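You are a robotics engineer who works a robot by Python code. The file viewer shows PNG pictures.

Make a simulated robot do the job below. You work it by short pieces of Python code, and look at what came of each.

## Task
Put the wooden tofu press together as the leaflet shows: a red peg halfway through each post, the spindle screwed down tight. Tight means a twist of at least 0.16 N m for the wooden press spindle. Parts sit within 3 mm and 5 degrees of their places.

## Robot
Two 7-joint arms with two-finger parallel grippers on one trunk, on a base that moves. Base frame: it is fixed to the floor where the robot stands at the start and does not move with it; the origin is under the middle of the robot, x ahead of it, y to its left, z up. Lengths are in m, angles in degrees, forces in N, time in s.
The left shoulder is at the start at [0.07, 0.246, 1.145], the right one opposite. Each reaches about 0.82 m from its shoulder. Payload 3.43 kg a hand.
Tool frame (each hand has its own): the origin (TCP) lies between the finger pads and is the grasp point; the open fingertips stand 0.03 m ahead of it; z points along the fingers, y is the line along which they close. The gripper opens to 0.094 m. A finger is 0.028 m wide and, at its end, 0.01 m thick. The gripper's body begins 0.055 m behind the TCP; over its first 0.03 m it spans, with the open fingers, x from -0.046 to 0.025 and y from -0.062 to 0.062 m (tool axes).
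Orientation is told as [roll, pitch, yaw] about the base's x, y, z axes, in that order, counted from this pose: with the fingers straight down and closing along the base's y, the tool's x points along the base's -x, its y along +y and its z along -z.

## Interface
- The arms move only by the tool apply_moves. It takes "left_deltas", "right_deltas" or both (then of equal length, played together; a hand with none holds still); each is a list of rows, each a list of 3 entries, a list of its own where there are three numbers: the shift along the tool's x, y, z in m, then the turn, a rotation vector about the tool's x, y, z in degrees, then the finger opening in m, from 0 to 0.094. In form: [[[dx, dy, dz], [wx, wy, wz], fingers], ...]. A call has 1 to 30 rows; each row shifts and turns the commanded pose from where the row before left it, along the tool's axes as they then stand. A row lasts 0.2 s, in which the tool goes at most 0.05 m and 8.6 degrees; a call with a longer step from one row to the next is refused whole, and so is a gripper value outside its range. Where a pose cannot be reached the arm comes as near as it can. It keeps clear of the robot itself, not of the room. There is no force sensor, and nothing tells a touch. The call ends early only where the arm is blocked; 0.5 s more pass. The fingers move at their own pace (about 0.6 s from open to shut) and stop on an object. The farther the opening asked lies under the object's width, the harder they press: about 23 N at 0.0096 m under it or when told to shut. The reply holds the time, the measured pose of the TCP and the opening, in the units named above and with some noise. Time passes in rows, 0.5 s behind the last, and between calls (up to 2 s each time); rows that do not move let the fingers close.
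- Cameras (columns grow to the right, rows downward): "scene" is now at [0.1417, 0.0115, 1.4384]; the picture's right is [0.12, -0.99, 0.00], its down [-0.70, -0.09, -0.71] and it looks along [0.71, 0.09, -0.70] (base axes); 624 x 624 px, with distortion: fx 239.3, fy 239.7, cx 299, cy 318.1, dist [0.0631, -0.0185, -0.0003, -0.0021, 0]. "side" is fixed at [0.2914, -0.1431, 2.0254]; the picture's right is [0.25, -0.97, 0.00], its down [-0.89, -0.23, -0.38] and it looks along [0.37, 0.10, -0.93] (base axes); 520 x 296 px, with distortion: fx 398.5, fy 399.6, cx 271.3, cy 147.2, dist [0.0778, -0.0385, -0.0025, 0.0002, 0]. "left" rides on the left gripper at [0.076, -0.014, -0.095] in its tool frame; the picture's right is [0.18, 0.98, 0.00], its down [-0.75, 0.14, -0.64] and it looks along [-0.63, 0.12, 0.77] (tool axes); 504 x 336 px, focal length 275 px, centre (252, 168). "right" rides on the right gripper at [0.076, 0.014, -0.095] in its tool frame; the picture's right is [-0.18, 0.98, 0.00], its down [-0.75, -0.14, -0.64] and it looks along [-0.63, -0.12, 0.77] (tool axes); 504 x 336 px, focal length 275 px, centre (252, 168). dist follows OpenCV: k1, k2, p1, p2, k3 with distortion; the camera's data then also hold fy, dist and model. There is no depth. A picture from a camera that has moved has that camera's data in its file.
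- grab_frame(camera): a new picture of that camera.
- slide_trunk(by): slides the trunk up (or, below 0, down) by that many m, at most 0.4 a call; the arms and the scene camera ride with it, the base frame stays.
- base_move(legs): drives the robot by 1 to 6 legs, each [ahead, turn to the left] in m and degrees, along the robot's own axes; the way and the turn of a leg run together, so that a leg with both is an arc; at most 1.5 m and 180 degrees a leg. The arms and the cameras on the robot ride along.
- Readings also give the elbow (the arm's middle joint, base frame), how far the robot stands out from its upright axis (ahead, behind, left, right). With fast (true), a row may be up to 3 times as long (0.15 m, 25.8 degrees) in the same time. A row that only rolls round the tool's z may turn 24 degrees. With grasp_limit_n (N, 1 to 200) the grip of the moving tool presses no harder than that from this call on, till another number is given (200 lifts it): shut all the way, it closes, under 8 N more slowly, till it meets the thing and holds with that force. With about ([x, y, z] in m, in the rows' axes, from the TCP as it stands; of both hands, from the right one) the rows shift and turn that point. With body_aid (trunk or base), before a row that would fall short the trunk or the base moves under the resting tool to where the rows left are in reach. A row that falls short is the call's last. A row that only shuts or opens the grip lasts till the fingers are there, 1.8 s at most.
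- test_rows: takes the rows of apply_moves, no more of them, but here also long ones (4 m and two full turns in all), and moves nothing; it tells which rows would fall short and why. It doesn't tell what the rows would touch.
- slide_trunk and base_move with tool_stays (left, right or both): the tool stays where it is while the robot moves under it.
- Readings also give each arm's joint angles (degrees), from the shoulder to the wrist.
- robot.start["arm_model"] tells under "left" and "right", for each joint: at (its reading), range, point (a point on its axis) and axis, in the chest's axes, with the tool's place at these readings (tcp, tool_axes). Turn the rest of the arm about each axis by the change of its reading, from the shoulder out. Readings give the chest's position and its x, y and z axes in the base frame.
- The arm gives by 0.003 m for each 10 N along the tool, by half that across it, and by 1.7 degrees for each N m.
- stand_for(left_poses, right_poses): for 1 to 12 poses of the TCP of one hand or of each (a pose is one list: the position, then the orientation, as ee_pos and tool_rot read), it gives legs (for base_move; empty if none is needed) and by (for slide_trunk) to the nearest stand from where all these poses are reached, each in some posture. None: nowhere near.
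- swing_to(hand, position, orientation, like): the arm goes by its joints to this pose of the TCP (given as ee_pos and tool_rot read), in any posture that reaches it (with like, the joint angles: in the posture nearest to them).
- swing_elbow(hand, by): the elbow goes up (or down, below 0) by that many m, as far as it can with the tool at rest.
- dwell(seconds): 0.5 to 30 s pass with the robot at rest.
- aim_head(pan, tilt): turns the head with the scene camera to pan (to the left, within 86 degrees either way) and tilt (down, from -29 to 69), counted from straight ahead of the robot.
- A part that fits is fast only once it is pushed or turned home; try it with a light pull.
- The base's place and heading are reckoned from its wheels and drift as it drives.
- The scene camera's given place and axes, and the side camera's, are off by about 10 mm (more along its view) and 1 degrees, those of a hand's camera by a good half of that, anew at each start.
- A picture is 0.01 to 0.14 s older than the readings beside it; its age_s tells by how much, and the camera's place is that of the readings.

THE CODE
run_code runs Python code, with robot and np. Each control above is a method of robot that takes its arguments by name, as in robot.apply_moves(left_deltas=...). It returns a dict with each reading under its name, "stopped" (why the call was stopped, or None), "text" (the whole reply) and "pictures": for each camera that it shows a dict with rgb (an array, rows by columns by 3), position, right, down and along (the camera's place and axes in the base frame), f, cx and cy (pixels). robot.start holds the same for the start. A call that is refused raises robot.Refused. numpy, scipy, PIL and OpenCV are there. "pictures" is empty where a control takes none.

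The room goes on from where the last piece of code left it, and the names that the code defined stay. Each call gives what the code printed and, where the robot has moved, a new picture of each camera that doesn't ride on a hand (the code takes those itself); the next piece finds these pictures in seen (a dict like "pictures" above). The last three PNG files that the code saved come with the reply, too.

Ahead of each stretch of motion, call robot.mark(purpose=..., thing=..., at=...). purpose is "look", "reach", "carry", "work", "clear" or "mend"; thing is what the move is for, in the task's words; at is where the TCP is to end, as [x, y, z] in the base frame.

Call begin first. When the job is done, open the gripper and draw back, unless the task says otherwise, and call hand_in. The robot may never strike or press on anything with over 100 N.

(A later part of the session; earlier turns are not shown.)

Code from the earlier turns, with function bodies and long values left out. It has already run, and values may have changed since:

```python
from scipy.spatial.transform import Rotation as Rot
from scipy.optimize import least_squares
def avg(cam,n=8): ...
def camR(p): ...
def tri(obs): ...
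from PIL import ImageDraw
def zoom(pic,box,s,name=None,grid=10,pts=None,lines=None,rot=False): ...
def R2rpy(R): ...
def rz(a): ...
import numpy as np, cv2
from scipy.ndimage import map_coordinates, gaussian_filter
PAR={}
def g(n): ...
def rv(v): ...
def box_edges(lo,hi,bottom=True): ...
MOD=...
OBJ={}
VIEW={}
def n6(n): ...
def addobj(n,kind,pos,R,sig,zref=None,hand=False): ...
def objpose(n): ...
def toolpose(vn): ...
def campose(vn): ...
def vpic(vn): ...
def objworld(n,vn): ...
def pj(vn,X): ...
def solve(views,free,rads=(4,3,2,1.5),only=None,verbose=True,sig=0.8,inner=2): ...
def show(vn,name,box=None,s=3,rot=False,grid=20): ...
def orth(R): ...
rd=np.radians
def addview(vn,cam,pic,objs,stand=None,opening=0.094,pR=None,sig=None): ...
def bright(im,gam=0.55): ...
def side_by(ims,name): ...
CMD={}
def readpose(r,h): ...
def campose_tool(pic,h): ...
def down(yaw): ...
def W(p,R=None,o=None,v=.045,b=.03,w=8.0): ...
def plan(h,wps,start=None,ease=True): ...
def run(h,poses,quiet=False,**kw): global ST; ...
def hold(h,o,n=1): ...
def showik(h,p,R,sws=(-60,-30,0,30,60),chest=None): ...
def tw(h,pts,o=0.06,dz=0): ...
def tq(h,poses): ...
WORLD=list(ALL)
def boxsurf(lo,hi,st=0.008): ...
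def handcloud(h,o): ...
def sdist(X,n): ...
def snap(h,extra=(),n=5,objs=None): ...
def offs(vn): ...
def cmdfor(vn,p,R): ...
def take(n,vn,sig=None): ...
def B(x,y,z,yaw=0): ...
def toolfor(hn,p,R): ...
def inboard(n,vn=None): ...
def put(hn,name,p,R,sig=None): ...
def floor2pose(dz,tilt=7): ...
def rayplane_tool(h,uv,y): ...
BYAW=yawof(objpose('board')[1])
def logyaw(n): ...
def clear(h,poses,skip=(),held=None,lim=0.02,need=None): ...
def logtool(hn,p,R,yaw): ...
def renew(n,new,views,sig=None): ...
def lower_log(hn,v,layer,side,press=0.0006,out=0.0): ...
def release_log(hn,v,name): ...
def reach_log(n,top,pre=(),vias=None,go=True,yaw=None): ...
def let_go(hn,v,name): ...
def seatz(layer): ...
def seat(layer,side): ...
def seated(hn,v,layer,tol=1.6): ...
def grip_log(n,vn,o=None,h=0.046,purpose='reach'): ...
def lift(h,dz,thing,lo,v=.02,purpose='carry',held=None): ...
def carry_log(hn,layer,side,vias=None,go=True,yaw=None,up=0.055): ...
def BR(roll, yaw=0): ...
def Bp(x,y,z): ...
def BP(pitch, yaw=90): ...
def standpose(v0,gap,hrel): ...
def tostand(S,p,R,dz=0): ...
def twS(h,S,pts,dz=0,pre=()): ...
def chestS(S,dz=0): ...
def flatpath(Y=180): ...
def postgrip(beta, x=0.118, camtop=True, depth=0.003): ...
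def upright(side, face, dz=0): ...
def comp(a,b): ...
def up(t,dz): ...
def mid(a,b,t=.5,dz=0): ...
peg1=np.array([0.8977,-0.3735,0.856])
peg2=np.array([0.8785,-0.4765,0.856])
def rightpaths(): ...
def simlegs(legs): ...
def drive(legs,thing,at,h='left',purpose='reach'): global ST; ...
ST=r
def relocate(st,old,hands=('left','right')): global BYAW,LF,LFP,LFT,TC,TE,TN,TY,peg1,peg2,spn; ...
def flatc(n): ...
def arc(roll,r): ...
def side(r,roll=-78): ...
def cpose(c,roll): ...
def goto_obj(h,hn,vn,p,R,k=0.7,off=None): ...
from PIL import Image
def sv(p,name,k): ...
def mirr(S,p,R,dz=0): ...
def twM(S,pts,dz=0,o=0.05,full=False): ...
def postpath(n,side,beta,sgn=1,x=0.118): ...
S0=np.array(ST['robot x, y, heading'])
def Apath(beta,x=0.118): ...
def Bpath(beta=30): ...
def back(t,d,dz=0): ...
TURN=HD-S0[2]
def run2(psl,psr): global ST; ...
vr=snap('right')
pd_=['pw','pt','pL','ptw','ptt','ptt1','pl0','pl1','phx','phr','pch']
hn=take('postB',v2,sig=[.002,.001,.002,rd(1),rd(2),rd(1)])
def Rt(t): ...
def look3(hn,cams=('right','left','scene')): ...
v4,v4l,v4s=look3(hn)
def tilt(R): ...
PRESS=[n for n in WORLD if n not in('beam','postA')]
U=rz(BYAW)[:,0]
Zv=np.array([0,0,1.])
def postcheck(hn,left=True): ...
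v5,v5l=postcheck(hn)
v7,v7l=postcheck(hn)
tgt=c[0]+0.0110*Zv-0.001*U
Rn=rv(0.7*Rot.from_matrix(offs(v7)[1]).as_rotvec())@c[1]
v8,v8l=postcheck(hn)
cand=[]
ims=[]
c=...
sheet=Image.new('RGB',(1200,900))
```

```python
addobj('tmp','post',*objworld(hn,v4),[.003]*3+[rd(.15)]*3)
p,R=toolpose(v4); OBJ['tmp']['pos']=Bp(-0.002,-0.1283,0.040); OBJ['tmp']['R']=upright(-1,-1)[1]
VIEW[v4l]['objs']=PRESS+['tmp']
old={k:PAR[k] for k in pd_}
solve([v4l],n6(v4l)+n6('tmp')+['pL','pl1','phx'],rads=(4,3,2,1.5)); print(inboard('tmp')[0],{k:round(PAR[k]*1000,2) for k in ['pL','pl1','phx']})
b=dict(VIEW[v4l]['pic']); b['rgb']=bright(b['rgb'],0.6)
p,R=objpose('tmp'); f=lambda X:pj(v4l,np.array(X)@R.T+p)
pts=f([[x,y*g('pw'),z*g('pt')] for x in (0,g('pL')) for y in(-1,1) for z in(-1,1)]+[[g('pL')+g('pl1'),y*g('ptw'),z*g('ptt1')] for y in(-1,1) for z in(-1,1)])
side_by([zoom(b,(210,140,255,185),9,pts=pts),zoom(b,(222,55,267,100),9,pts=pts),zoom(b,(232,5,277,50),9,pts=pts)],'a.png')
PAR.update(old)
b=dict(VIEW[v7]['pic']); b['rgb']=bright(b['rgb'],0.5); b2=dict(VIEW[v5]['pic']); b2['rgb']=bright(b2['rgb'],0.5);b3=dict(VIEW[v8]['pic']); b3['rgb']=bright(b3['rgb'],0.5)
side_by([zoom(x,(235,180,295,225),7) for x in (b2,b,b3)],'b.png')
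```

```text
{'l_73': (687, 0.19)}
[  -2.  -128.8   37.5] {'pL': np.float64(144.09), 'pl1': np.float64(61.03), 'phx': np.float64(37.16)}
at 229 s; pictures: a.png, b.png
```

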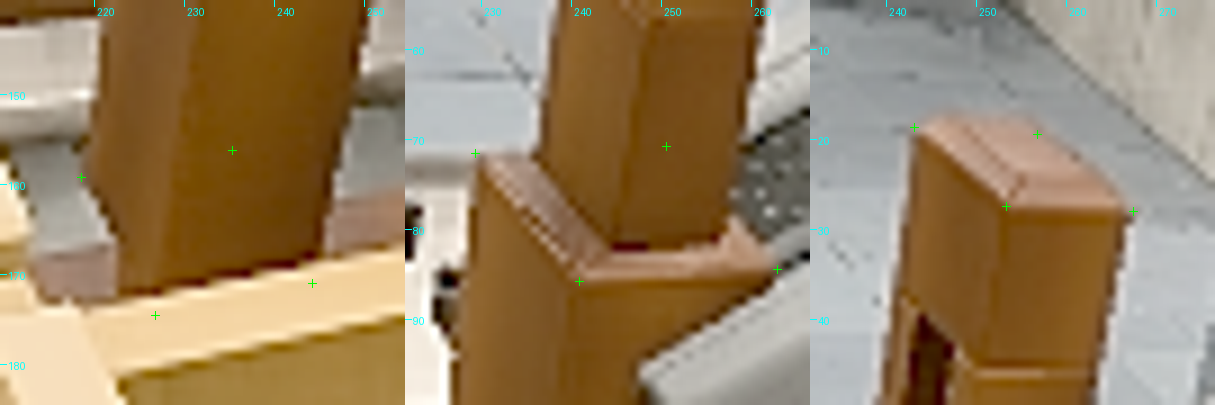

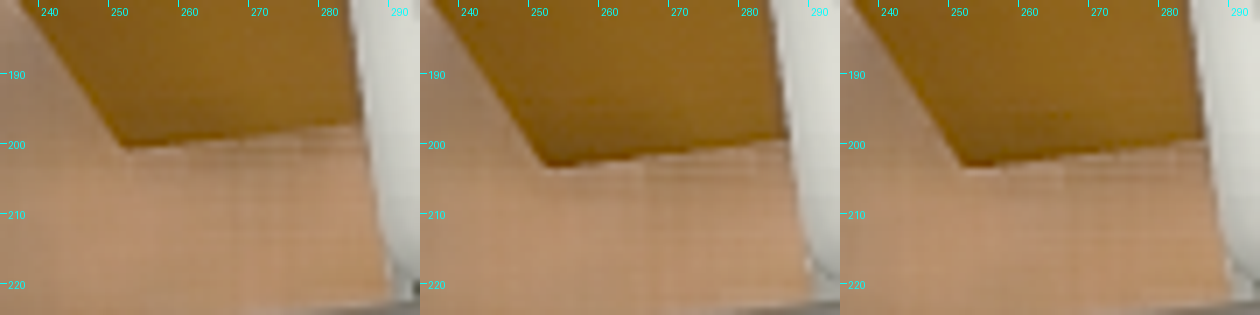

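```python
PAR['pL']=0.1435
solve([v8],n6(v8)+n6(hn),rads=(3,2,1.5),only=PRESS+[hn]); p,R=objworld(hn,v8); print(inboard(hn,v8)[0],tilt(R))
c=CMD['right']; tp,tR=toolpose(v8)
# turn the post upright about its tenon
Ru=upright(-1,-1)[1]; w=Rot.from_matrix(Ru@R.T).as_rotvec(); w[2]=0; dRw=rv(0.9*w); piv=p-0.010*Zv
tgt=c[0]+(dRw@(tp-piv)+piv-tp)-0.0042*Zv; print(np.degrees(w),(tgt-c[0])*1000)
robot.mark(purpose='work',thing='post',at=[float(x) for x in tgt])
run('right',plan('right',[W(tgt,dRw@c[1],v=0.0025)]))
v9,v9l=postcheck(hn)
```

```text
{'r_81': (676, 0.25)}
[  -0.8 -128.4    5.8] [0.8  0.37 0.12]
[ 0.544  -0.6901  0.    ] [-1.5227 -1.2004 -4.5434]
t 229.8 right [ 0.6469 -0.1952  0.982 ] err mm [-2.4 -1.2  1.1] deg [-0.12  0.07  0.05] open 0.0353 q [96.0, 16.3, 58.4, 120.7, -13.0, 94.9, 88.6] chest z 1.2222 
r_83 reading-cmd [-2.4 -1.2  1.1] cam-cmd [-0.4 -2.3  1.2] [-0.12 -0.01 -0.06]
l_84 reading-cmd [-1.5  1.1 -0. ] cam-cmd [-2.4  2.   2.2] [ 0.   -0.09 -0.17]
{'r_83': (676, 0.23)}
postB_h [-1.14  1.23 -2.77] [ 0.05 -1.45 -0.52] 
right view [  -0.8 -128.4    3.4] [-0.13  0.05  0.12] offs [-3.9 -1.2  2. ]
{'l_84': (667, 0.2)}
left view [  -0.4 -128.4    1.8] [-0.08  0.18 -0.35]
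at 230 s; pictures: scene, side
```

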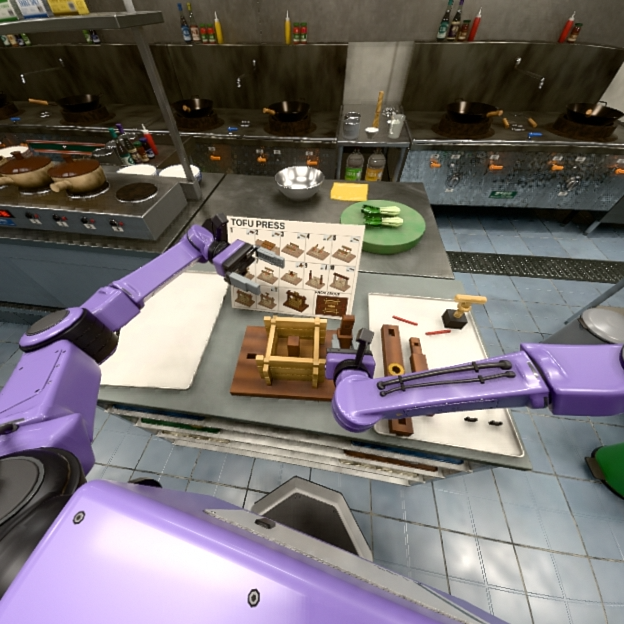

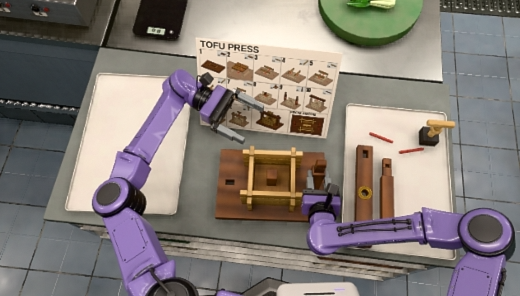

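```python
p,R=objworld(hn,v9); put(hn,'postR',p-0.0012*Zv,R,sig=[.002,.002,.003,rd(1),rd(1),rd(1)]); PRESS.append('postR')
c=CMD['right']; tb=c[0]-0.045*c[1][:,2]+np.array([0,0,0.0])
ps=hold('right',0.052,1)+plan('right',[W(tb,o=0.052,v=0.02)])
print(tq('right',ps)); clear('right',ps)
robot.mark(purpose='clear',thing='post',at=[float(x) for x in tb])
run('right',ps)
v10,v10l,v10s=look3(None)
for v in (v10l,v10s): VIEW[v]['objs']=list(PRESS)
solve([v10,v10l],n6(v10)+n6(v10l)+n6('postR'),rads=(4,3,2,1.5),only=PRESS); print(inboard('postR')[0],tilt(objpose('postR')[1]),offs(v10)[0]*1000)
show(v10,'a.png',s=2)
```

```text
every row is in reach
clearance {'hand/postR': (7.7, 0)}
t 231.5 right [ 0.6079 -0.204   1.0007] err mm [-2.9 -0.6 -1.5] deg [-0.07  0.08  0.13] open 0.0523 q [99.8, 16.3, 58.2, 129.3, -13.9, 102.8, 88.1] chest z 1.222 
r_85 reading-cmd [-2.9 -0.6 -1.5] cam-cmd [-0.6 -1.7  0.4] [-0.08  0.11  0.03]
l_86 reading-cmd [-1.   1.2 -0.4] cam-cmd [-2.   2.1  1.9] [-0.01 -0.05 -0.17]
{'r_85': (895, 0.23), 'l_86': (663, 0.19)}
[  -0.1 -127.9    1.1] [-0.08  0.04 -0.71] [-3.8708 -1.1811  0.1505]
at 232 s; pictures: scene, side, a.png
```

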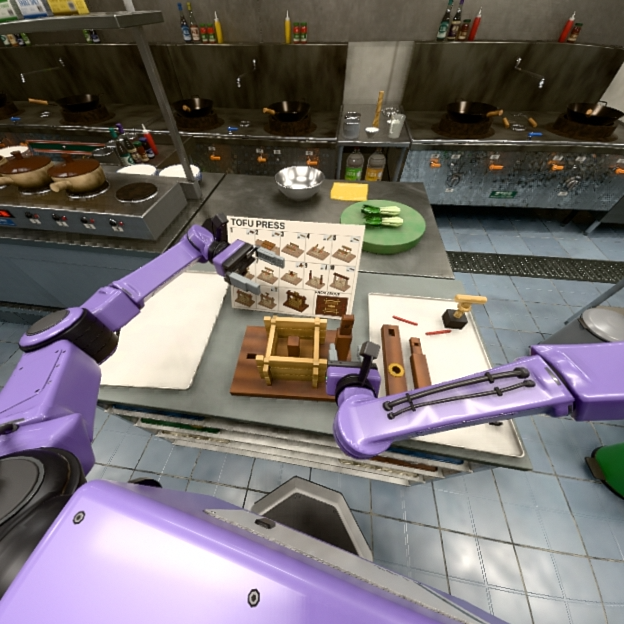

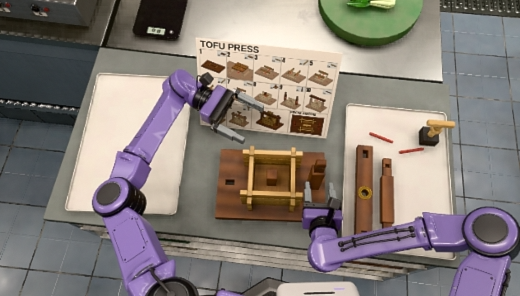

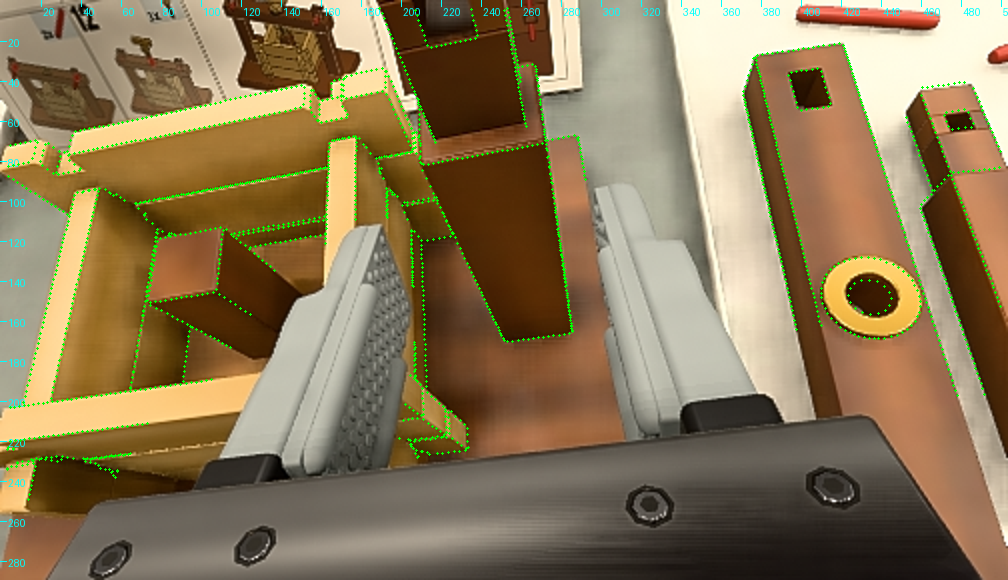

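```python
c=CMD['right']; pm=np.array([0.715,-0.405,1.02]); Rm=down(189.5)
ps=plan('right',[W(c[0]+[-0.005,-0.07,0.025],mid(c,(pm,Rm),0.25)[1],o=0.052,v=0.035,b=0.04),W(pm,Rm,o=0.048,v=0.04)])
print(len(ps),tq('right',ps)); clear('right',ps,lim=0.04,need=15)
print(simlegs([[0,TURN]]))
for hd in (1.3,12,23): print(hd); showik('right',pm,Rm,sws=(30,60,90),chest=chestS([S0[0],S0[1],hd]))
```

```text
9 every row is in reach
clearance {'hand/L5n': (24.9, 0), 'hand/postR': (22.3, 0)}
(array([ 0.18  , -0.2231, 23.    ]), np.float64(0.02657262440238295), np.float64(0.30489324673210005))
1.3
   sw 30 [ 135.   19.   25.   96.  -23.  -61. -139.] m 33 elbow [ 0.47 -0.54  1.4 ]
   sw 30 [135.  19.  25.  96. 124.  61.   8.] m 35 elbow [ 0.47 -0.54  1.4 ]
   sw 60 [ 118.   37.   51.   96.  -45.  -81. -119.] m 48 elbow [ 0.48 -0.62  1.32]
   sw 60 [118.  37.  51.  96.  88.  81.  15.] m 48 elbow [ 0.48 -0.62  1.32]
   sw 60 [ -62.  143. -129.   96.  -45.  -81. -119.] m 4 elbow [ 0.48 -0.62  1.32]
   sw 60 [ -62.  143. -129.   96.   88.   81.   15.] m 4 elbow [ 0.48 -0.62  1.32]
   sw 90 [  89.   46.   90.   96.  -56. -108. -103.] m 48 elbow [ 0.48 -0.65  1.22]
   sw 90 [ 89.  46.  90.  96.  54. 108.   7.] m 48 elbow [ 0.48 -0.65  1.22]
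12
   sw 30 [ 146.   29.   11.  108.  -27.  -56. -138.] m 24 elbow [ 0.49 -0.55  1.42]
   sw 30 [146.  29.  11. 108. 123.  56.  12.] m 24 elbow [ 0.49 -0.55  1.42]
   sw 60 [ 132.   52.   36.  108.  -48.  -79. -116.] m 36 elbow [ 0.5  -0.63  1.33]
   sw 60 [132.  52.  36. 108.  87.  79.  19.] m 36 elbow [ 0.5  -0.63  1.33]
   sw 60 [ -48.  128. -144.  108.  -48.  -79. -116.] m 3 elbow [ 0.5  -0.63  1.33]
   sw 60 [ -48.  128. -144.  108.   87.   79.   19.] m 3 elbow [ 0.5  -0.63  1.33]
   sw 90 [  88.   65.   90.  108.  -57. -108. -100.] m 36 elbow [ 0.5  -0.66  1.22]
   sw 90 [ 88.  65.  90. 108.  54. 108.  11.] m 36 elbow [ 0.5  -0.66  1.22]
23
   sw 30 [ 161.   36.   -8.  118.  -32.  -52. -139.] m 9 elbow [ 0.5  -0.54  1.43]
   sw 30 [161.  36.  -8. 118. 121.  52.  14.] m 9 elbow [ 0.5  -0.54  1.43]
   sw 60 [ 162.   63.    4.  118.  -51.  -77. -116.] m 8 elbow [ 0.5  -0.63  1.34]
   sw 60 [162.  63.   4. 118.  86.  77.  21.] m 8 elbow [ 0.5  -0.63  1.34]
   sw 90 [  81.   85.   97.  118.  -57. -108.  -99.] m 26 elbow [ 0.5  -0.66  1.22]
   sw 90 [ 81.  85.  97. 118.  54. 108.  12.] m 26 elbow [ 0.5  -0.66  1.22]
at 232 s; pictures: scene, side
```

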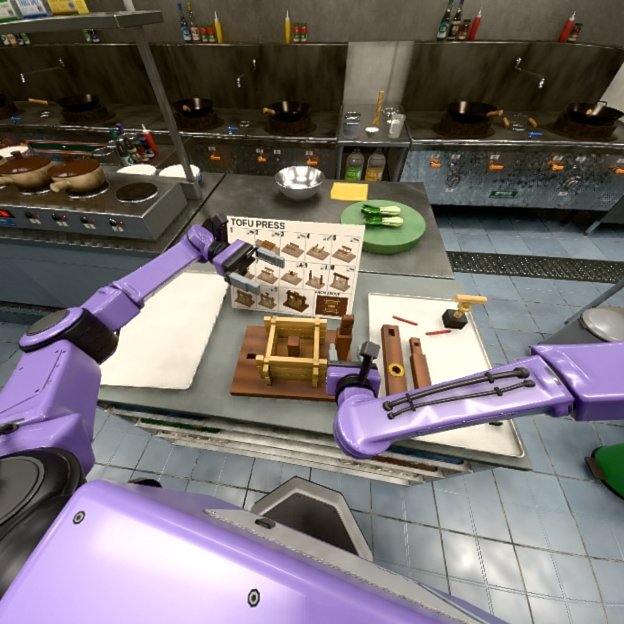

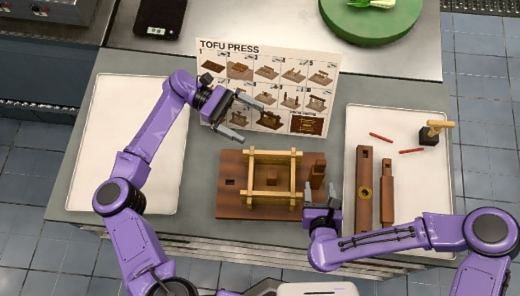

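```python
pl_=avg('left',16)[0]; VIEW[v10l]['pic']['rgb']=pl_['rgb']
a=zoom(VIEW[v10l]['pic'],(55,15,135,145),7)
b=zoom(VIEW[v10s]['pic'],(435,283,495,338),9)
sd=avg('side',12)[0]; c_=zoom(sd,(405,110,465,160),9)
sheet=Image.new('RGB',(1100,945)); sheet.paste(a,(0,0)); sheet.paste(b,(560,0)); sheet.paste(c_,(560,495)); sheet.save('a.png')
b=dict(VIEW[vr]['pic']); b['rgb']=bright(b['rgb'],0.7); zoom(b,(200,140,290,240),9,'b.png')
print([ (k,VIEW[k]['cam'],VIEW[k]['stand']) for k in VIEW if VIEW[k]['cam'] in('side','scene','right')])
```

```text
[('scene0', 'scene', 'st0'), ('side0', 'side', 'st0'), ('right0', 'right', 'st0'), ('scene1', 'scene', 'st1b'), ('scene2', 'scene', 'st1b'), ('scene3', 'scene', 'st1b'), ('side3', 'side', 'st0'), ('scene4', 'scene', 'st1b'), ('side4', 'side', 'st0'), ('scene_42', 'scene', None), ('r_44', 'right', None), ('scene5', 'scene', None), ('r_67', 'right', None), ('scene_69', 'scene', None), ('r_70', 'right', None), ('r_71', 'right', None), ('r_72', 'right', None), ('scene_74', 'scene', None), ('r_75', 'right', None), ('r_77', 'right', None), ('r_79', 'right', None), ('r_81', 'right', None), ('r_83', 'right', None), ('r_85', 'right', None), ('scene_87', 'scene', None)]
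at 232 s; pictures: a.png, b.png
```

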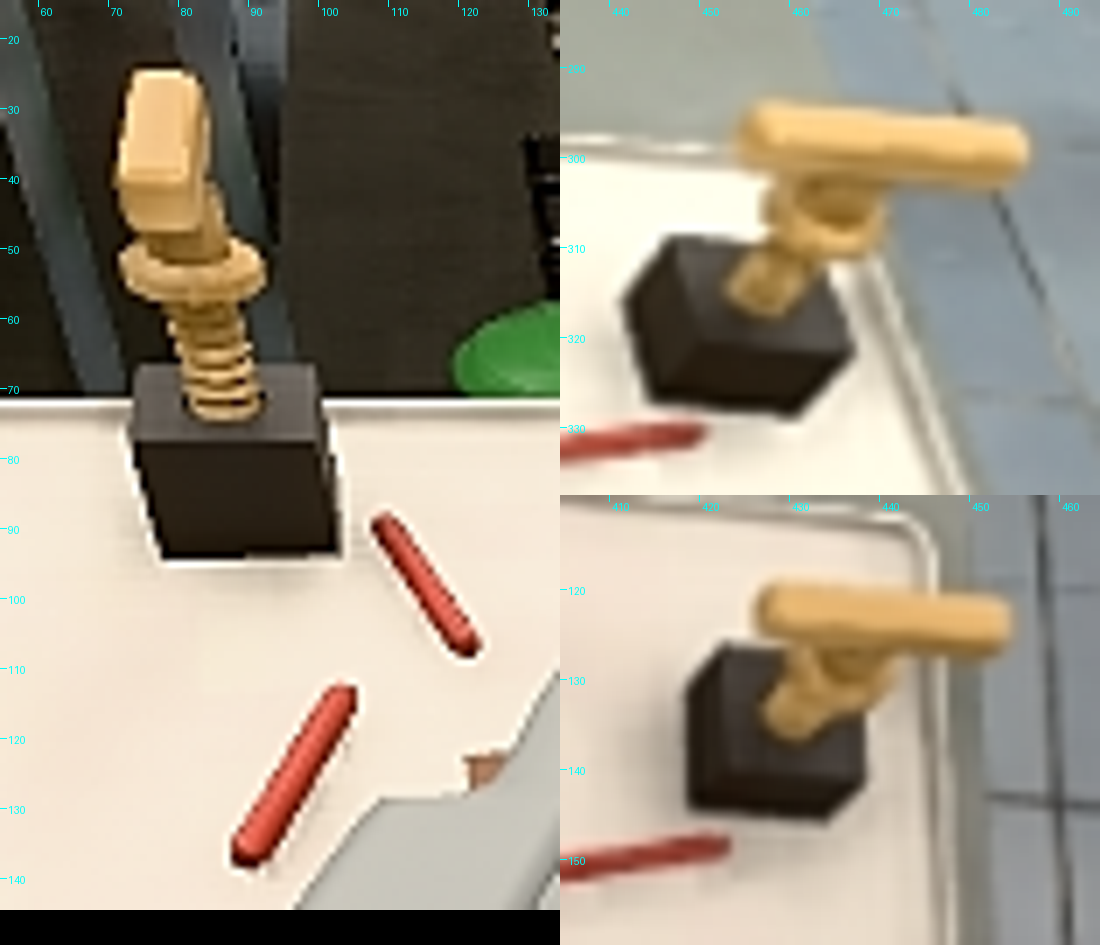

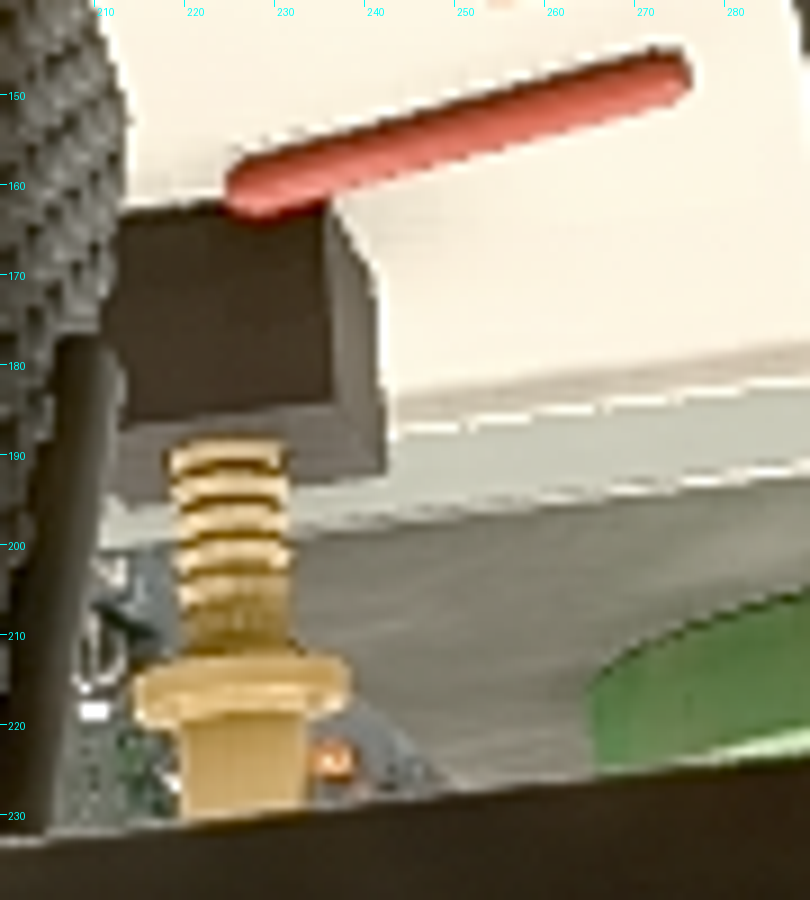

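```python
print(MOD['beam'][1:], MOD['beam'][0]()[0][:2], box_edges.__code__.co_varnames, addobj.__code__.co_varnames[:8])
P={k:vpic(k) for k in (v10l,v10s,vr)}
addview('side6','side',sd,WORLD,stand='st0'); P['sd']=vpic('side6')
print('block top centre',tri([(P[v10l],(86.5,72.3)),(P[v10s],(456.8,315)),(P[vr],(225,189.8)),(P['sd'],(430,134))]))
print('collar centre',tri([(P[v10l],(81.9,53)),(P[v10s],(464,306)),(P[vr],(226.3,216.5)),(P['sd'],(435.5,129))]))
print('handle centre',tri([(P[v10l],(77.8,36.2)),(P[v10s],(470.5,298.3)),(P['sd'],(440.3,123.2))]))
def redcontour(pic,box):
    x0,y0,x1,y1=[int(t) for t in box]; H,Wd=pic['rgb'].shape[:2]; x0=max(x0,0); y0=max(y0,0); x1=min(x1,Wd); y1=min(y1,H)
    im=pic['rgb'][y0:y1,x0:x1].astype(float); return im,x0,y0
for k in (v4,v5,v10):
    print(k,[pj(k,np.array([[q[0],q[1],0.829]]))[0].round(0) for q in (peg1,peg2)])
ims=[zoom(VIEW[k]['pic'],(385,0,504,75),8) for k in (v4,v5)]
sheet=Image.new('RGB',(952,1200)); sheet.paste(ims[0],(0,0)); sheet.paste(ims[1],(0,600)); sheet.save('a.png')
```

```text
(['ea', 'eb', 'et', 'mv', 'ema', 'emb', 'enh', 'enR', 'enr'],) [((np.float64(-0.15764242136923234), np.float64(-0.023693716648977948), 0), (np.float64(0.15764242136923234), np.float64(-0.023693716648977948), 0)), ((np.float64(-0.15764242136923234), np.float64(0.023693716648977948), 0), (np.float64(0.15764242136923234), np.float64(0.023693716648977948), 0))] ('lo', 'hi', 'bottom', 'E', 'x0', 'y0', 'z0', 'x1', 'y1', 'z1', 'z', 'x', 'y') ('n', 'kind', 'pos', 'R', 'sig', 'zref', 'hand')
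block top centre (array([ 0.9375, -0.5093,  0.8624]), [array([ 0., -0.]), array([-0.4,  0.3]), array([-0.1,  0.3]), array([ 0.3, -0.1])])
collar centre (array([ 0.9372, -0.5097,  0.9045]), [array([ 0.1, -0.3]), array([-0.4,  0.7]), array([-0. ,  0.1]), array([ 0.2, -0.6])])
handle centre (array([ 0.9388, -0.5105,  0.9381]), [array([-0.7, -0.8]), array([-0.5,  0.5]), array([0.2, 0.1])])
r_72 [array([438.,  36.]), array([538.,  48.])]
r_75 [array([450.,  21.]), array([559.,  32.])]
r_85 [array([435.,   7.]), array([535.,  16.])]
at 232 s; pictures: a.png
```

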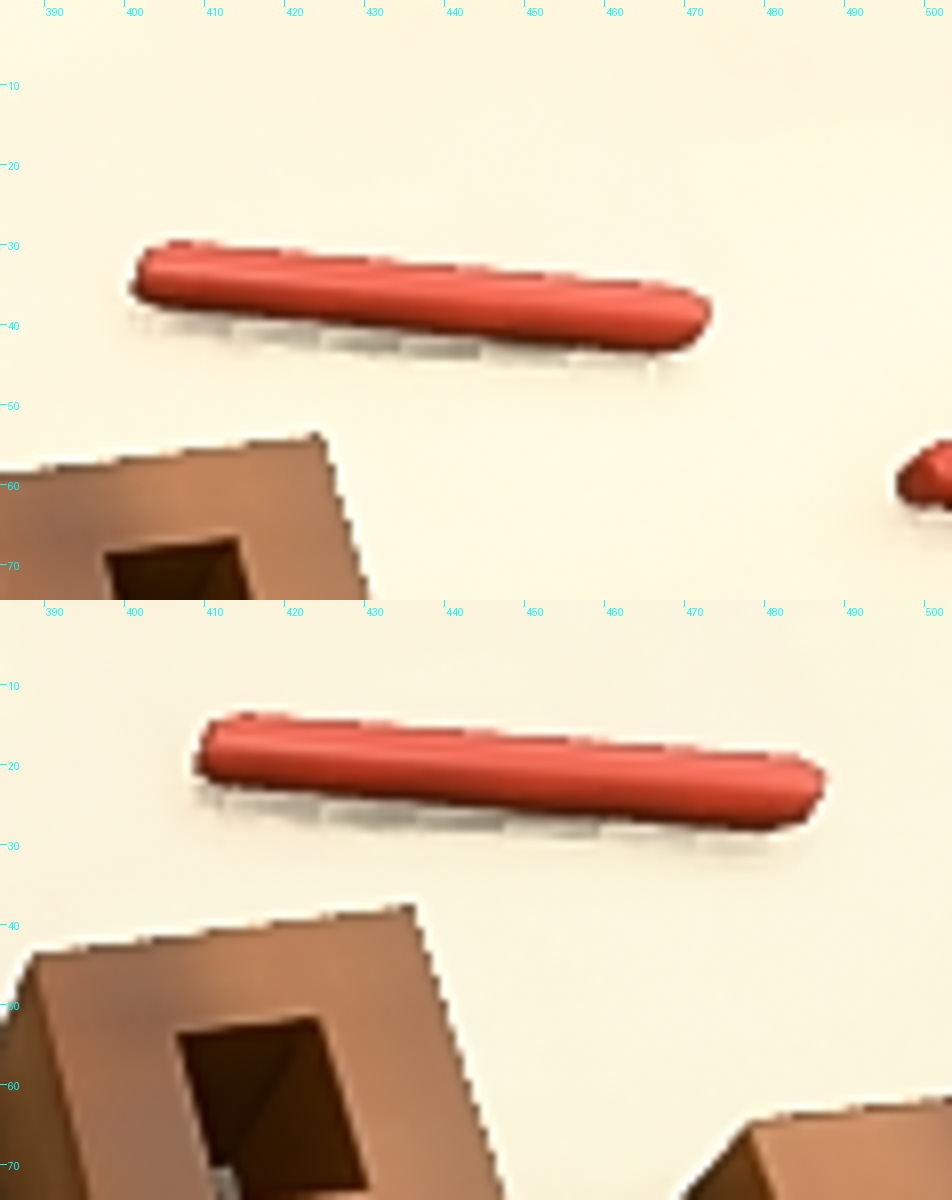

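```python
PEG=dict(L=0.0405,r=0.0045,cl=0.003,r1=0.003)
def pegcloud(c,ax,d=None):
    d=d or PEG; ax=ax/np.linalg.norm(ax); e1=np.cross(ax,[0.01,0.02,1.]); e1/=np.linalg.norm(e1); e2=np.cross(ax,e1)
    t=np.linspace(0,2*np.pi,32,endpoint=False); ring=np.outer(np.cos(t),e1)+np.outer(np.sin(t),e2)
    return np.vstack([c+ax*s*l+ring*r for s in(-1,1) for l,r in((d['L'],d['r1']),(d['L']-d['cl'],d['r']))])
def hull(uv):
    i=cv2.convexHull(uv.astype(np.float32),returnPoints=False).ravel(); H=uv[i]
    if np.sum(H[:,0]*np.roll(H[:,1],-1)-H[:,1]*np.roll(H[:,0],-1))<0: H=H[::-1]
    D=np.roll(H,-1,0)-H; l=np.linalg.norm(D,axis=1); k=l>1e-6; H,D,l=H[k],D[k],l[k]
    return H,D,l,np.c_[D[:,1],-D[:,0]]/l[:,None]
def hulldist(uv,E):
    H,D,l,N=hull(uv); return (E@N.T-np.sum(H*N,1)).max(1)
def redness(im):
    im=im.astype(float); return im[...,0]-0.5*(im[...,1]+im[...,2])
def hulledges(rgb,uv,rad,vis=None,feat='grad',thr=12):
    H,D,l,N=hull(uv); s=np.arange(0.5,l.sum(),1.2); cs=np.r_[0,np.cumsum(l)]; i=np.searchsorted(cs,s)-1
    Pp=H[i]+D[i]*((s-cs[i])/l[i])[:,None]; Nn=N[i]; t=np.arange(-rad-1,rad+1.01,0.25)
    X=Pp[:,None]+Nn[:,None]*t[None,:,None]; h,w=rgb.shape[:2]
    ok=(X[...,0].min(1)>1)&(X[...,0].max(1)<w-2)&(X[...,1].min(1)>1)&(X[...,1].max(1)<h-2)
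    if vis is not None: ok&=vis(Pp,Nn)
    im=gaussian_filter(rgb.astype(float),(0.5,0.5,0))
    pr=np.stack([map_coordinates(im[...,k],[X[...,1],X[...,0]],order=1,mode='nearest') for k in range(3)],-1)
    if feat=='red': f=redness(pr); gr=-(f[:,4:]-f[:,:-4])
    else: gr=np.linalg.norm(pr[:,4:]-pr[:,:-4],axis=2)
    tt=t[2:-2]; j=gr.argmax(1); out=[]
    for k in np.where(ok&(gr.max(1)>thr)&(j>1)&(j<len(tt)-2))[0]:
        a,b=max(j[k]-3,0),min(j[k]+4,len(tt)); wv=np.maximum(gr[k,a:b]-0.5*gr[k,j[k]],0); out.append(Pp[k]+Nn[k]*(wv@tt[a:b])/wv.sum())
    return np.array(out).reshape(-1,2)
def silfit(model,x0,sig,obs,rads=(6,4,2.5,1.5),feat='grad'):
    # model(x) -> {key: cloud}; obs: list of (key, view, projector, vis)
    x=np.array(x0,float); x0=x.copy(); sig=np.array(sig,float)
    for rad in rads:
        M=model(x); Es=[hulledges(VIEW[v]['pic']['rgb'],pf(M[k]),rad,vis,feat) for k,v,pf,vis in obs]
        def f(y):
            M=model(x0+y*sig); return np.concatenate([hulldist(pf(M[k]),E)/0.8 for (k,v,pf,vis),E in zip(obs,Es) if len(E)]+[y])
        r=least_squares(f,(x-x0)/sig,loss='soft_l1',f_scale=0.6,diff_step=None,x_scale=1.0,jac='3-point'); x=x0+r.x*sig
    M=model(x); print({(k,v):(len(E),round(float(np.sqrt(np.mean(hulldist(pf(M[k]),E)**2))),2) if len(E) else None) for (k,v,pf,vis),E in zip(obs,Es)})
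    return x,Es
def PJ(v): return lambda X:pj(v,X)
def dirv(y,pt=0): return np.array([np.cos(y)*np.cos(pt),np.sin(y)*np.cos(pt),np.sin(pt)])
def m2(x):
    d=dict(L=x[6],r=x[7],cl=x[8],r1=x[9]); return {'p1':pegcloud(np.array([x[0],x[1],x[10]]),dirv(x[2]),d),'p2':pegcloud(np.array([x[3],x[4],x[10]]),dirv(x[5]),d)}
x0=[peg1[0],peg1[1],rd(81.6),peg2[0],peg2[1],rd(113),.0405,.0045,.003,.003,0.8283]
obs=[('p1',v,PJ(v),None) for v in (v4,v5,v10l,v10s)]+[('p2',v,PJ(v),None) for v in (vr,v10l,v10s)]
x,Es=silfit(m2,x0,[.005,.005,.1,.005,.005,.1,.003,.001,.002,.001,.002],obs,feat='red')
x,Es=silfit(m2,x,[.005,.005,.1,.005,.005,.1,.003,.001,.002,.001,.002],obs,rads=(1.5,1.5),feat='grad')
print(x[[0,1,3,4,10]],np.degrees(x[[2,5]]),x[6:10]*1000); XP=x.copy()
```

```text
{('p1', 'r_72'): (127, 0.24), ('p1', 'r_75'): (138, 0.24), ('p1', 'l_86'): (54, 0.54), ('p1', 'scene_87'): (47, 0.34), ('p2', 'r_67'): (94, 0.39), ('p2', 'l_86'): (43, 0.27), ('p2', 'scene_87'): (45, 0.31)}
{('p1', 'r_72'): (129, 0.24), ('p1', 'r_75'): (140, 0.23), ('p1', 'l_86'): (56, 0.46), ('p1', 'scene_87'): (47, 0.27), ('p2', 'r_67'): (95, 0.24), ('p2', 'l_86'): (45, 0.23), ('p2', 'scene_87'): (42, 0.17)}
[ 0.9001 -0.3675  0.8809 -0.4677  0.8287] [ 81.8082 115.1914] [39.9596  4.9141  4.251   3.2277]
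at 232 s; pictures: none, as the robot has not moved
```

```python
def rbox(h,c):
    pts=[]
    for s in np.array(np.meshgrid([-1,1],[-1,1],[-1,1])).T.reshape(-1,3):
        for k in range(3):
            q=np.array(h,float)-c; q[k]+=c; pts.append(s*q)
    return np.array(pts)
def m3(x): return {'h':rbox(x[4:7],0.0015)@rz(np.degrees(x[3])).T+x[:3],'b':rbox([x[9],x[9],x[10]],0.0005)@rz(np.degrees(x[11])).T+[x[7],x[8],g('ztray')+x[10]]}
def notnear(v,X,rpx):
    c=pj(v,np.array(X)); return lambda Pp,N:np.min(np.linalg.norm(Pp[:,None]-c[None],axis=2),1)>rpx
shaft=[[0.9374,-0.5095,z] for z in np.arange(0.862,0.925,0.005)]
obs=[('h',v10l,PJ(v10l),lambda Pp,N:(Pp[:,1]<40)|(Pp[:,0]<75)),('h',v10s,PJ(v10s),lambda Pp,N:(Pp[:,1]<299)|(Pp[:,0]>471)|(Pp[:,0]<457)),('h','side6',PJ('side6'),lambda Pp,N:(Pp[:,1]<124)|(Pp[:,0]>443)),
     ('b',v10l,PJ(v10l),lambda Pp,N:Pp[:,1]>74),('b',v10s,PJ(v10s),notnear(v10s,shaft,7)),('b',vr,PJ(vr),lambda Pp,N:(Pp[:,0]>236))]
x,Es=silfit(m3,[0.938,-0.510,0.938,rd(96),.042,.009,.008,.9375,-.5093,.027,.0193,rd(9.5)],[.003,.003,.003,.1,.004,.003,.003,.002,.002,.004,.002,.1],obs,rads=(3,2,1.5,1.5))
print(x[:3],np.degrees(x[3]),x[4:7]*1000,x[7:9],x[9:11]*1000,np.degrees(x[11])); XS=x.copy()
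M=m3(x)
def hl_(v,C): H=hull(pj(v,C))[0]; return list(zip(H,np.roll(H,-1,0)))
a=zoom(VIEW[v10l]['pic'],(55,15,135,145),7,lines=hl_(v10l,M['h'])+hl_(v10l,M['b']))
b=zoom(VIEW[v10s]['pic'],(435,283,495,338),9,lines=hl_(v10s,M['h'])+hl_(v10s,M['b']))
sheet=Image.new('RGB',(1100,945)); sheet.paste(a,(0,0)); sheet.paste(b,(560,0)); sheet.save('a.png')
```

```text
{('h', 'l_86'): (40, 0.5), ('h', 'scene_87'): (50, 0.35), ('h', 'side6'): (34, 0.33), ('b', 'l_86'): (56, 0.26), ('b', 'scene_87'): (50, 0.3), ('b', 'r_67'): (33, 0.18)}
[ 0.937  -0.5093  0.9388] 99.56331739210887 [38.2497  8.385   8.3904] [ 0.9373 -0.5097] [24.5645 19.8854] 9.661197994171928
at 232 s; pictures: a.png
```

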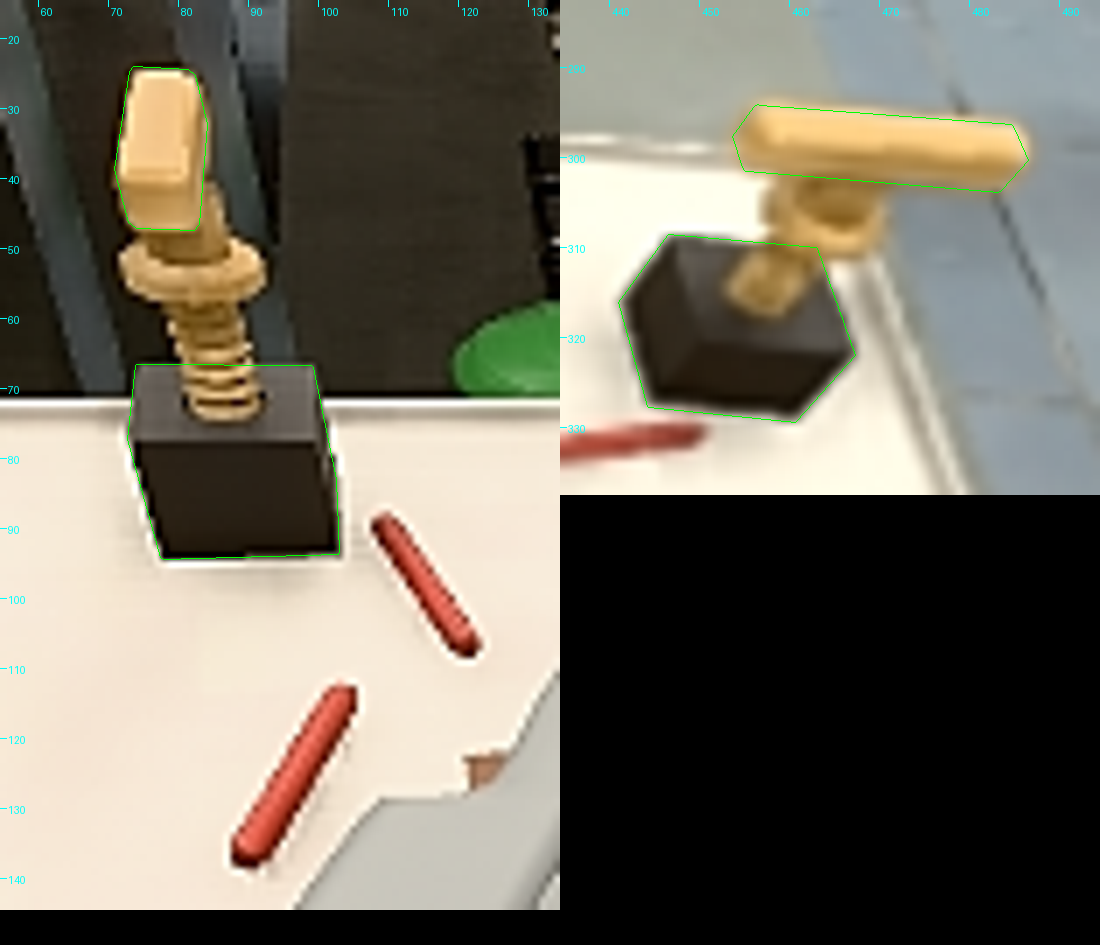

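```python
def m_spin():
    hb=((-.03825,-.0084,-.0084),(.03825,.0084,.0084))
    return box_edges(*hb),[hb,((-.0105,-.0105,-.032),(.0105,.0105,-.0084)),((-.018,-.018,-.038),(.018,.018,-.031)),((-.009,-.009,-.115),(.009,.009,-.038))]
def m_blk():
    b=((-.0246,-.0246,0),(.0246,.0246,.0398)); return box_edges(*b),[b]
def m_peg(): return [],[((-.04,-.0049,-.0049),(.04,.0049,.0049))]
MOD['spin']=(m_spin,[]); MOD['blk']=(m_blk,[]); MOD['peg']=(m_peg,[])
sg_=[.002,.002,.001,rd(.5),rd(.5),rd(2)]
addobj('spindle','spin',XS[:3].copy(),rz(np.degrees(XS[3])),sg_); addobj('block','blk',np.array([XS[7],XS[8],g('ztray')]),rz(np.degrees(XS[11])),sg_)
addobj('peg1','peg',np.array([XP[0],XP[1],XP[10]]),rz(np.degrees(XP[2])),sg_); addobj('peg2','peg',np.array([XP[3],XP[4],XP[10]]),rz(np.degrees(XP[5])),sg_)
OBST=['spindle','block','peg1','peg2']
def clr(h,poses,skip=(),held=None,lim=0.02,need=None):
    add=[n for n in OBST if n not in WORLD]; WORLD.extend(add)
    try: return clear(h,poses,skip,held,lim,need)
    finally:
        for n in add: WORLD.remove(n)
def static(h,p,R,o,skip=()):
    X=handcloud(h,o)@R.T+p; return {n:round(float(sdist(X,n).min())*1000,1) for n in WORLD+OBST if n not in skip and sdist(X,n).min()<0.04}
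def peggrip(n,sgn,e=0.027,tl=0,tip=0.001):
    c,R=objpose(n); ax=R[:,0]*sgn; Rt=down(np.degrees(np.arctan2(ax[1],ax[0]))+180)@rv([0,rd(-tl),0])
    tipc=c-ax*e; tipc[2]=g('ztray')+tip+0.014*abs(np.sin(rd(tl))); return tipc-0.03*Rt[:,2],Rt
for n in ('peg1','peg2'):
    for sgn in (1,-1):
        for tl in (0,10):
            p,R=peggrip(n,sgn,tl=tl); print(n,sgn,tl,p.round(3),R2rpy(R).round(0),R[:,2].round(2),static('right',p,R,0.024,(n,)))
```

```text
peg1 1 0 [ 0.896 -0.394  0.855] [  0.   0. -98.] [ 0.  0. -1.] {'beam': 36.7, 'postA': 36.3, 'spindle': 23.2, 'peg2': 24.8}
peg1 1 10 [ 0.897 -0.389  0.857] [  0. -10. -98.] [-0.02 -0.17 -0.98] {'beam': 32.6, 'postA': 37.7, 'peg2': 25.0}
peg1 -1 0 [ 0.904 -0.341  0.855] [ 0.  0. 82.] [ 0.  0. -1.] {'beam': 20.2, 'spindle': 28.4}
peg1 -1 10 [ 0.903 -0.346  0.857] [  0. -10.  82.] [ 0.02  0.17 -0.98] {'beam': 20.2, 'spindle': 25.2}
peg2 1 0 [ 0.892 -0.492  0.855] [  0.   0. -65.] [ 0.  0. -1.] {'spindle': -4.3, 'block': -7.5}
peg2 1 10 [ 0.89  -0.487  0.857] [  0. -10. -65.] [ 0.07 -0.16 -0.98] {'spindle': -4.9, 'block': -6.4}
peg2 -1 0 [ 0.869 -0.443  0.855] [  0.   0. 115.] [ 0.  0. -1.] {'postA': 36.7, 'spindle': 4.7, 'peg1': 16.1}
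peg2 -1 10 [ 0.872 -0.448  0.857] [  0. -10. 115.] [-0.07  0.16 -0.98] {'postA': 36.9, 'spindle': 3.0, 'block': 37.5, 'peg1': 16.2}
at 232 s; pictures: none, as the robot has not moved
```

```python
sp_=objpose('spindle')[0]
for hd in (20,23,26):
    S=np.array([S0[0],S0[1],hd]); T=lambda L:[tostand(S,p,R,0) for p,R in L]
    pre=[(pm,Rm)]; k1=peggrip('peg1',-1); k2=peggrip('peg2',-1)
    ins=lambda sd,u:(Bp(u,sd*0.128,0.181+0.026),down(193.6))
    ch=T([(Bp(0,0,0.26),down(103.6)),up(k1,0.2),k1,up(k1,0.2),up(ins(1,-0.09),0.04),ins(1,-0.09),ins(1,-0.027),up(ins(1,-0.04),0.08)])
    print(hd,'peg1',tw('right',pre+ch))
    ch=T([up(k2,0.2),k2,up(k2,0.2),ins(-1,-0.09),ins(-1,-0.027),up(ins(-1,-0.04),0.08)])
    print(hd,'peg2',tw('right',pre+ch))
    for Y in (99.6,279.6):
        ks=(sp_+[0,0,0.018],down(Y)); ch=T([up(ks,0.08),ks,up(ks,0.22),(Bp(0,0,0.33),down(Y))])
        print(hd,'spindle',Y,tw('right',pre+ch))
    print([round(float(np.linalg.norm(x[0]-0.19*x[1][:,2]-(chestS(S)[0]+chestS(S)[1]@[0.07,-0.246,0]))),3) for x in (k1,k2,ks)])
```

```text
20 peg1 every row is in reach
20 peg2 every row is in reach
20 spindle 99.6 every row is in reach
20 spindle 279.6 every row is in reach
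[0.607, 0.568, 0.617]
23 peg1 every row is in reach
23 peg2 every row is in reach
23 spindle 99.6 every row is in reach
23 spindle 279.6 every row is in reach
[0.596, 0.558, 0.607]
26 peg1 every row is in reach
26 peg2 every row is in reach
26 spindle 99.6 every row is in reach
26 spindle 279.6 every row is in reach
[0.585, 0.549, 0.599]
at 232 s; pictures: scene, side
```

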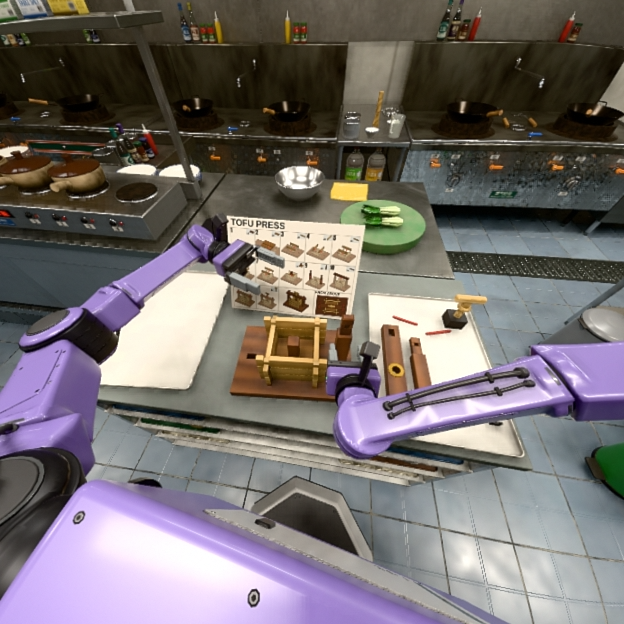

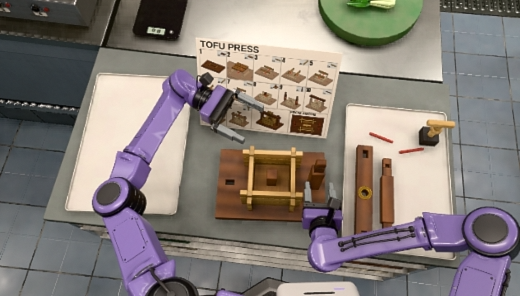

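```python
G=postgrip(30,0.119,True,0.001); pkA=comp(objpose('postA'),G)
print(static('right',*pkA,0.048,('postA',)))
c=CMD['right']; pm=np.array([0.755,-0.402,1.0]); Rm=mid((pm,down(189.5)),pkA,0.3)[1]
ps=plan('right',[W(c[0]+[-0.005,-0.075,0.02],mid(c,(pm,Rm),0.25)[1],o=0.052,v=0.035,b=0.04),W(pm,Rm,o=0.048,v=0.04)])
t_=tq('right',ps); print(len(ps),t_); assert t_.startswith('every'); clr('right',ps,lim=0.04,need=15)
robot.mark(purpose='reach',thing='post',at=[float(x) for x in pm])
run('right',ps)
vb=snap('right'); solve([vb],n6(vb),rads=(4,3,2,1.5)); print(offs(vb)[0]*1000)
sc0=robot.grab_frame(camera='scene')['pictures']['scene']; pr0=readpose(ST,'right')
r=robot.base_move(legs=[[0,22.7]],tool_stays='right'); ST=r; print(r['text'])
```

```text
{'beam': 3.6, 'peg1': 39.5}
10 every row is in reach
clearance {'hand/L5n': (24.4, 0), 'hand/postR': (22.0, 0)}
t 234.2 right [ 0.7542 -0.403   1.0003] err mm [-0.8 -1.   0.3] deg [0.07 0.21 0.06] open 0.0484 q [102.2, 30.4, 64.9, 74.3, 79.8, 99.8, -0.6] chest z 1.2221 
r_88 reading-cmd [-0.8 -1.   0.3] cam-cmd [-1.4 -3.2  0.1] [-0.05  0.17  0.09]
{'r_88': (718, 0.22)}
[-1.0595 -1.654   0.8785]
clock: 238.9
left_ee_pos: [0.5801, 0.2217, 1.0938]
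left_tool_rot: [-1.5, 86.9, 99.1]
left_opening: 0.094
left_joint angles: [61.2, 51.2, 117.4, 63.2, 120.5, 115.9, -133.1]
left_elbow: [0.2297, 0.2917, 1.1395]
right_ee_pos: [0.7519, -0.4065, 0.9986]
right_tool_rot: [0.1, -9.2, -170.6]
right_opening: 0.0484
right_joint angles: [115.7, 73.2, 54.5, 101.5, 68.8, 102.9, 6.9]
right_elbow: [0.5466, -0.6313, 1.2526]
trunk travel left (down, up): [-0.803, 0.037]
robot x, y, heading: [0.1778, -0.2275, 23.6]
stands out: [0.65, 0.272, 0.528, 0.586]
chest position: [0.1803, -0.2255, 1.2227]
chest axes: [[0.9163, 0.4005, -0.0001], [-0.4005, 0.9163, 0.0001], [0.0002, 0.0, 1.0]]
head pan, tilt: [16.1, 52.0]
at 239 s; pictures: scene, side
```

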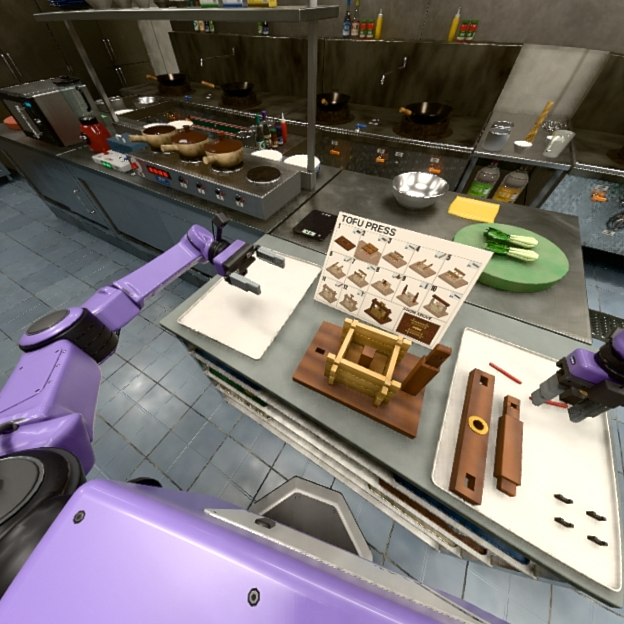

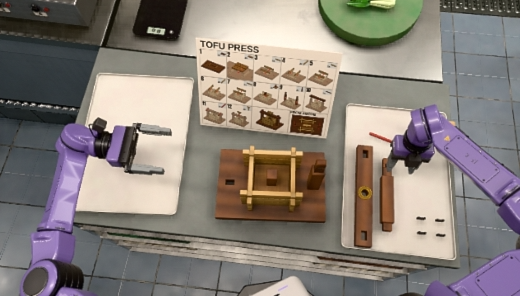

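```python
sc1=robot.grab_frame(camera='scene')['pictures']['scene']; a=Rot.from_matrix(camR(sc1).T@camR(sc0)).as_rotvec()[2]; Q=rz(np.degrees(a)); t=sc1['position']-Q@sc0['position']; t[2]=0
CMD['left']=(Q@CMD['left'][0]+t,Q@CMD['left'][1]); print(np.degrees(a),(readpose(ST,'left')[0]-CMD['left'][0])*1000)
pc=[campose_tool(robot.grab_frame(camera='right')['pictures']['right'],'right') for i in range(3)]
p1r,R1r=readpose(ST,'right'); print(p1r,[x[0] for x in pc],CMD['right'][0]); 
print(np.degrees(Rot.from_matrix(R1r@CMD['right'][1].T).as_rotvec()),np.degrees(Rot.from_matrix(pc[0][1]@CMD['right'][1].T).as_rotvec()))
CMD['right']=((p1r+pc[0][0])/2-np.array([-0.0011,-0.002,0.0]),mid((p1r,R1r),pc[0])[1])
vs=relocate('st3','st2b')
S0=np.array(ST['robot x, y, heading']); U=rz(BYAW)[:,0]; V=rz(BYAW)[:,1]
show(vs[1],'a.png',s=2); show(vs[2],'b.png',s=2); VS3=vs
```

```text
22.54934637407124 [ 0.4873  0.6495 -0.0333]
[ 0.7519 -0.4065  0.9986] [array([ 0.7552, -0.4063,  0.9995]), array([ 0.7552, -0.4063,  0.9995]), array([ 0.7552, -0.4063,  0.9995])] [ 0.755 -0.402  1.   ]
[-0.1257  0.1818 -0.1093] [-0.1673  0.2482 -0.0562]
{'scene_89': (461, 0.11)}
l_90 reading-cmd [ 0.5  0.6 -0. ] cam-cmd [-1.9  1.4  1.9] [-0.05 -0.02 -0.01]
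r_91 reading-cmd [-2.8 -2.1 -0.4] cam-cmd [ 0.6 -1.9  0.4] [-0.02  0.03  0.03]
{'scene_89': (773, 0.31), 'l_90': (753, 0.27), 'r_91': (717, 0.33)}
{'scene_89': (757, 0.14), 'l_90': (743, 0.19), 'r_91': (708, 0.19)}
st3 [-0.71  2.34  0.  ] [0.   0.   0.22] 
board [ 0.6448 -0.0661  0.8488] 13.419119936468874 gap 0.3075038295068767
l_90 [-0.9828  1.5667  0.2308]
r_91 [-0.6658 -1.9769  0.9161]
at 239 s; pictures: a.png, b.png
```

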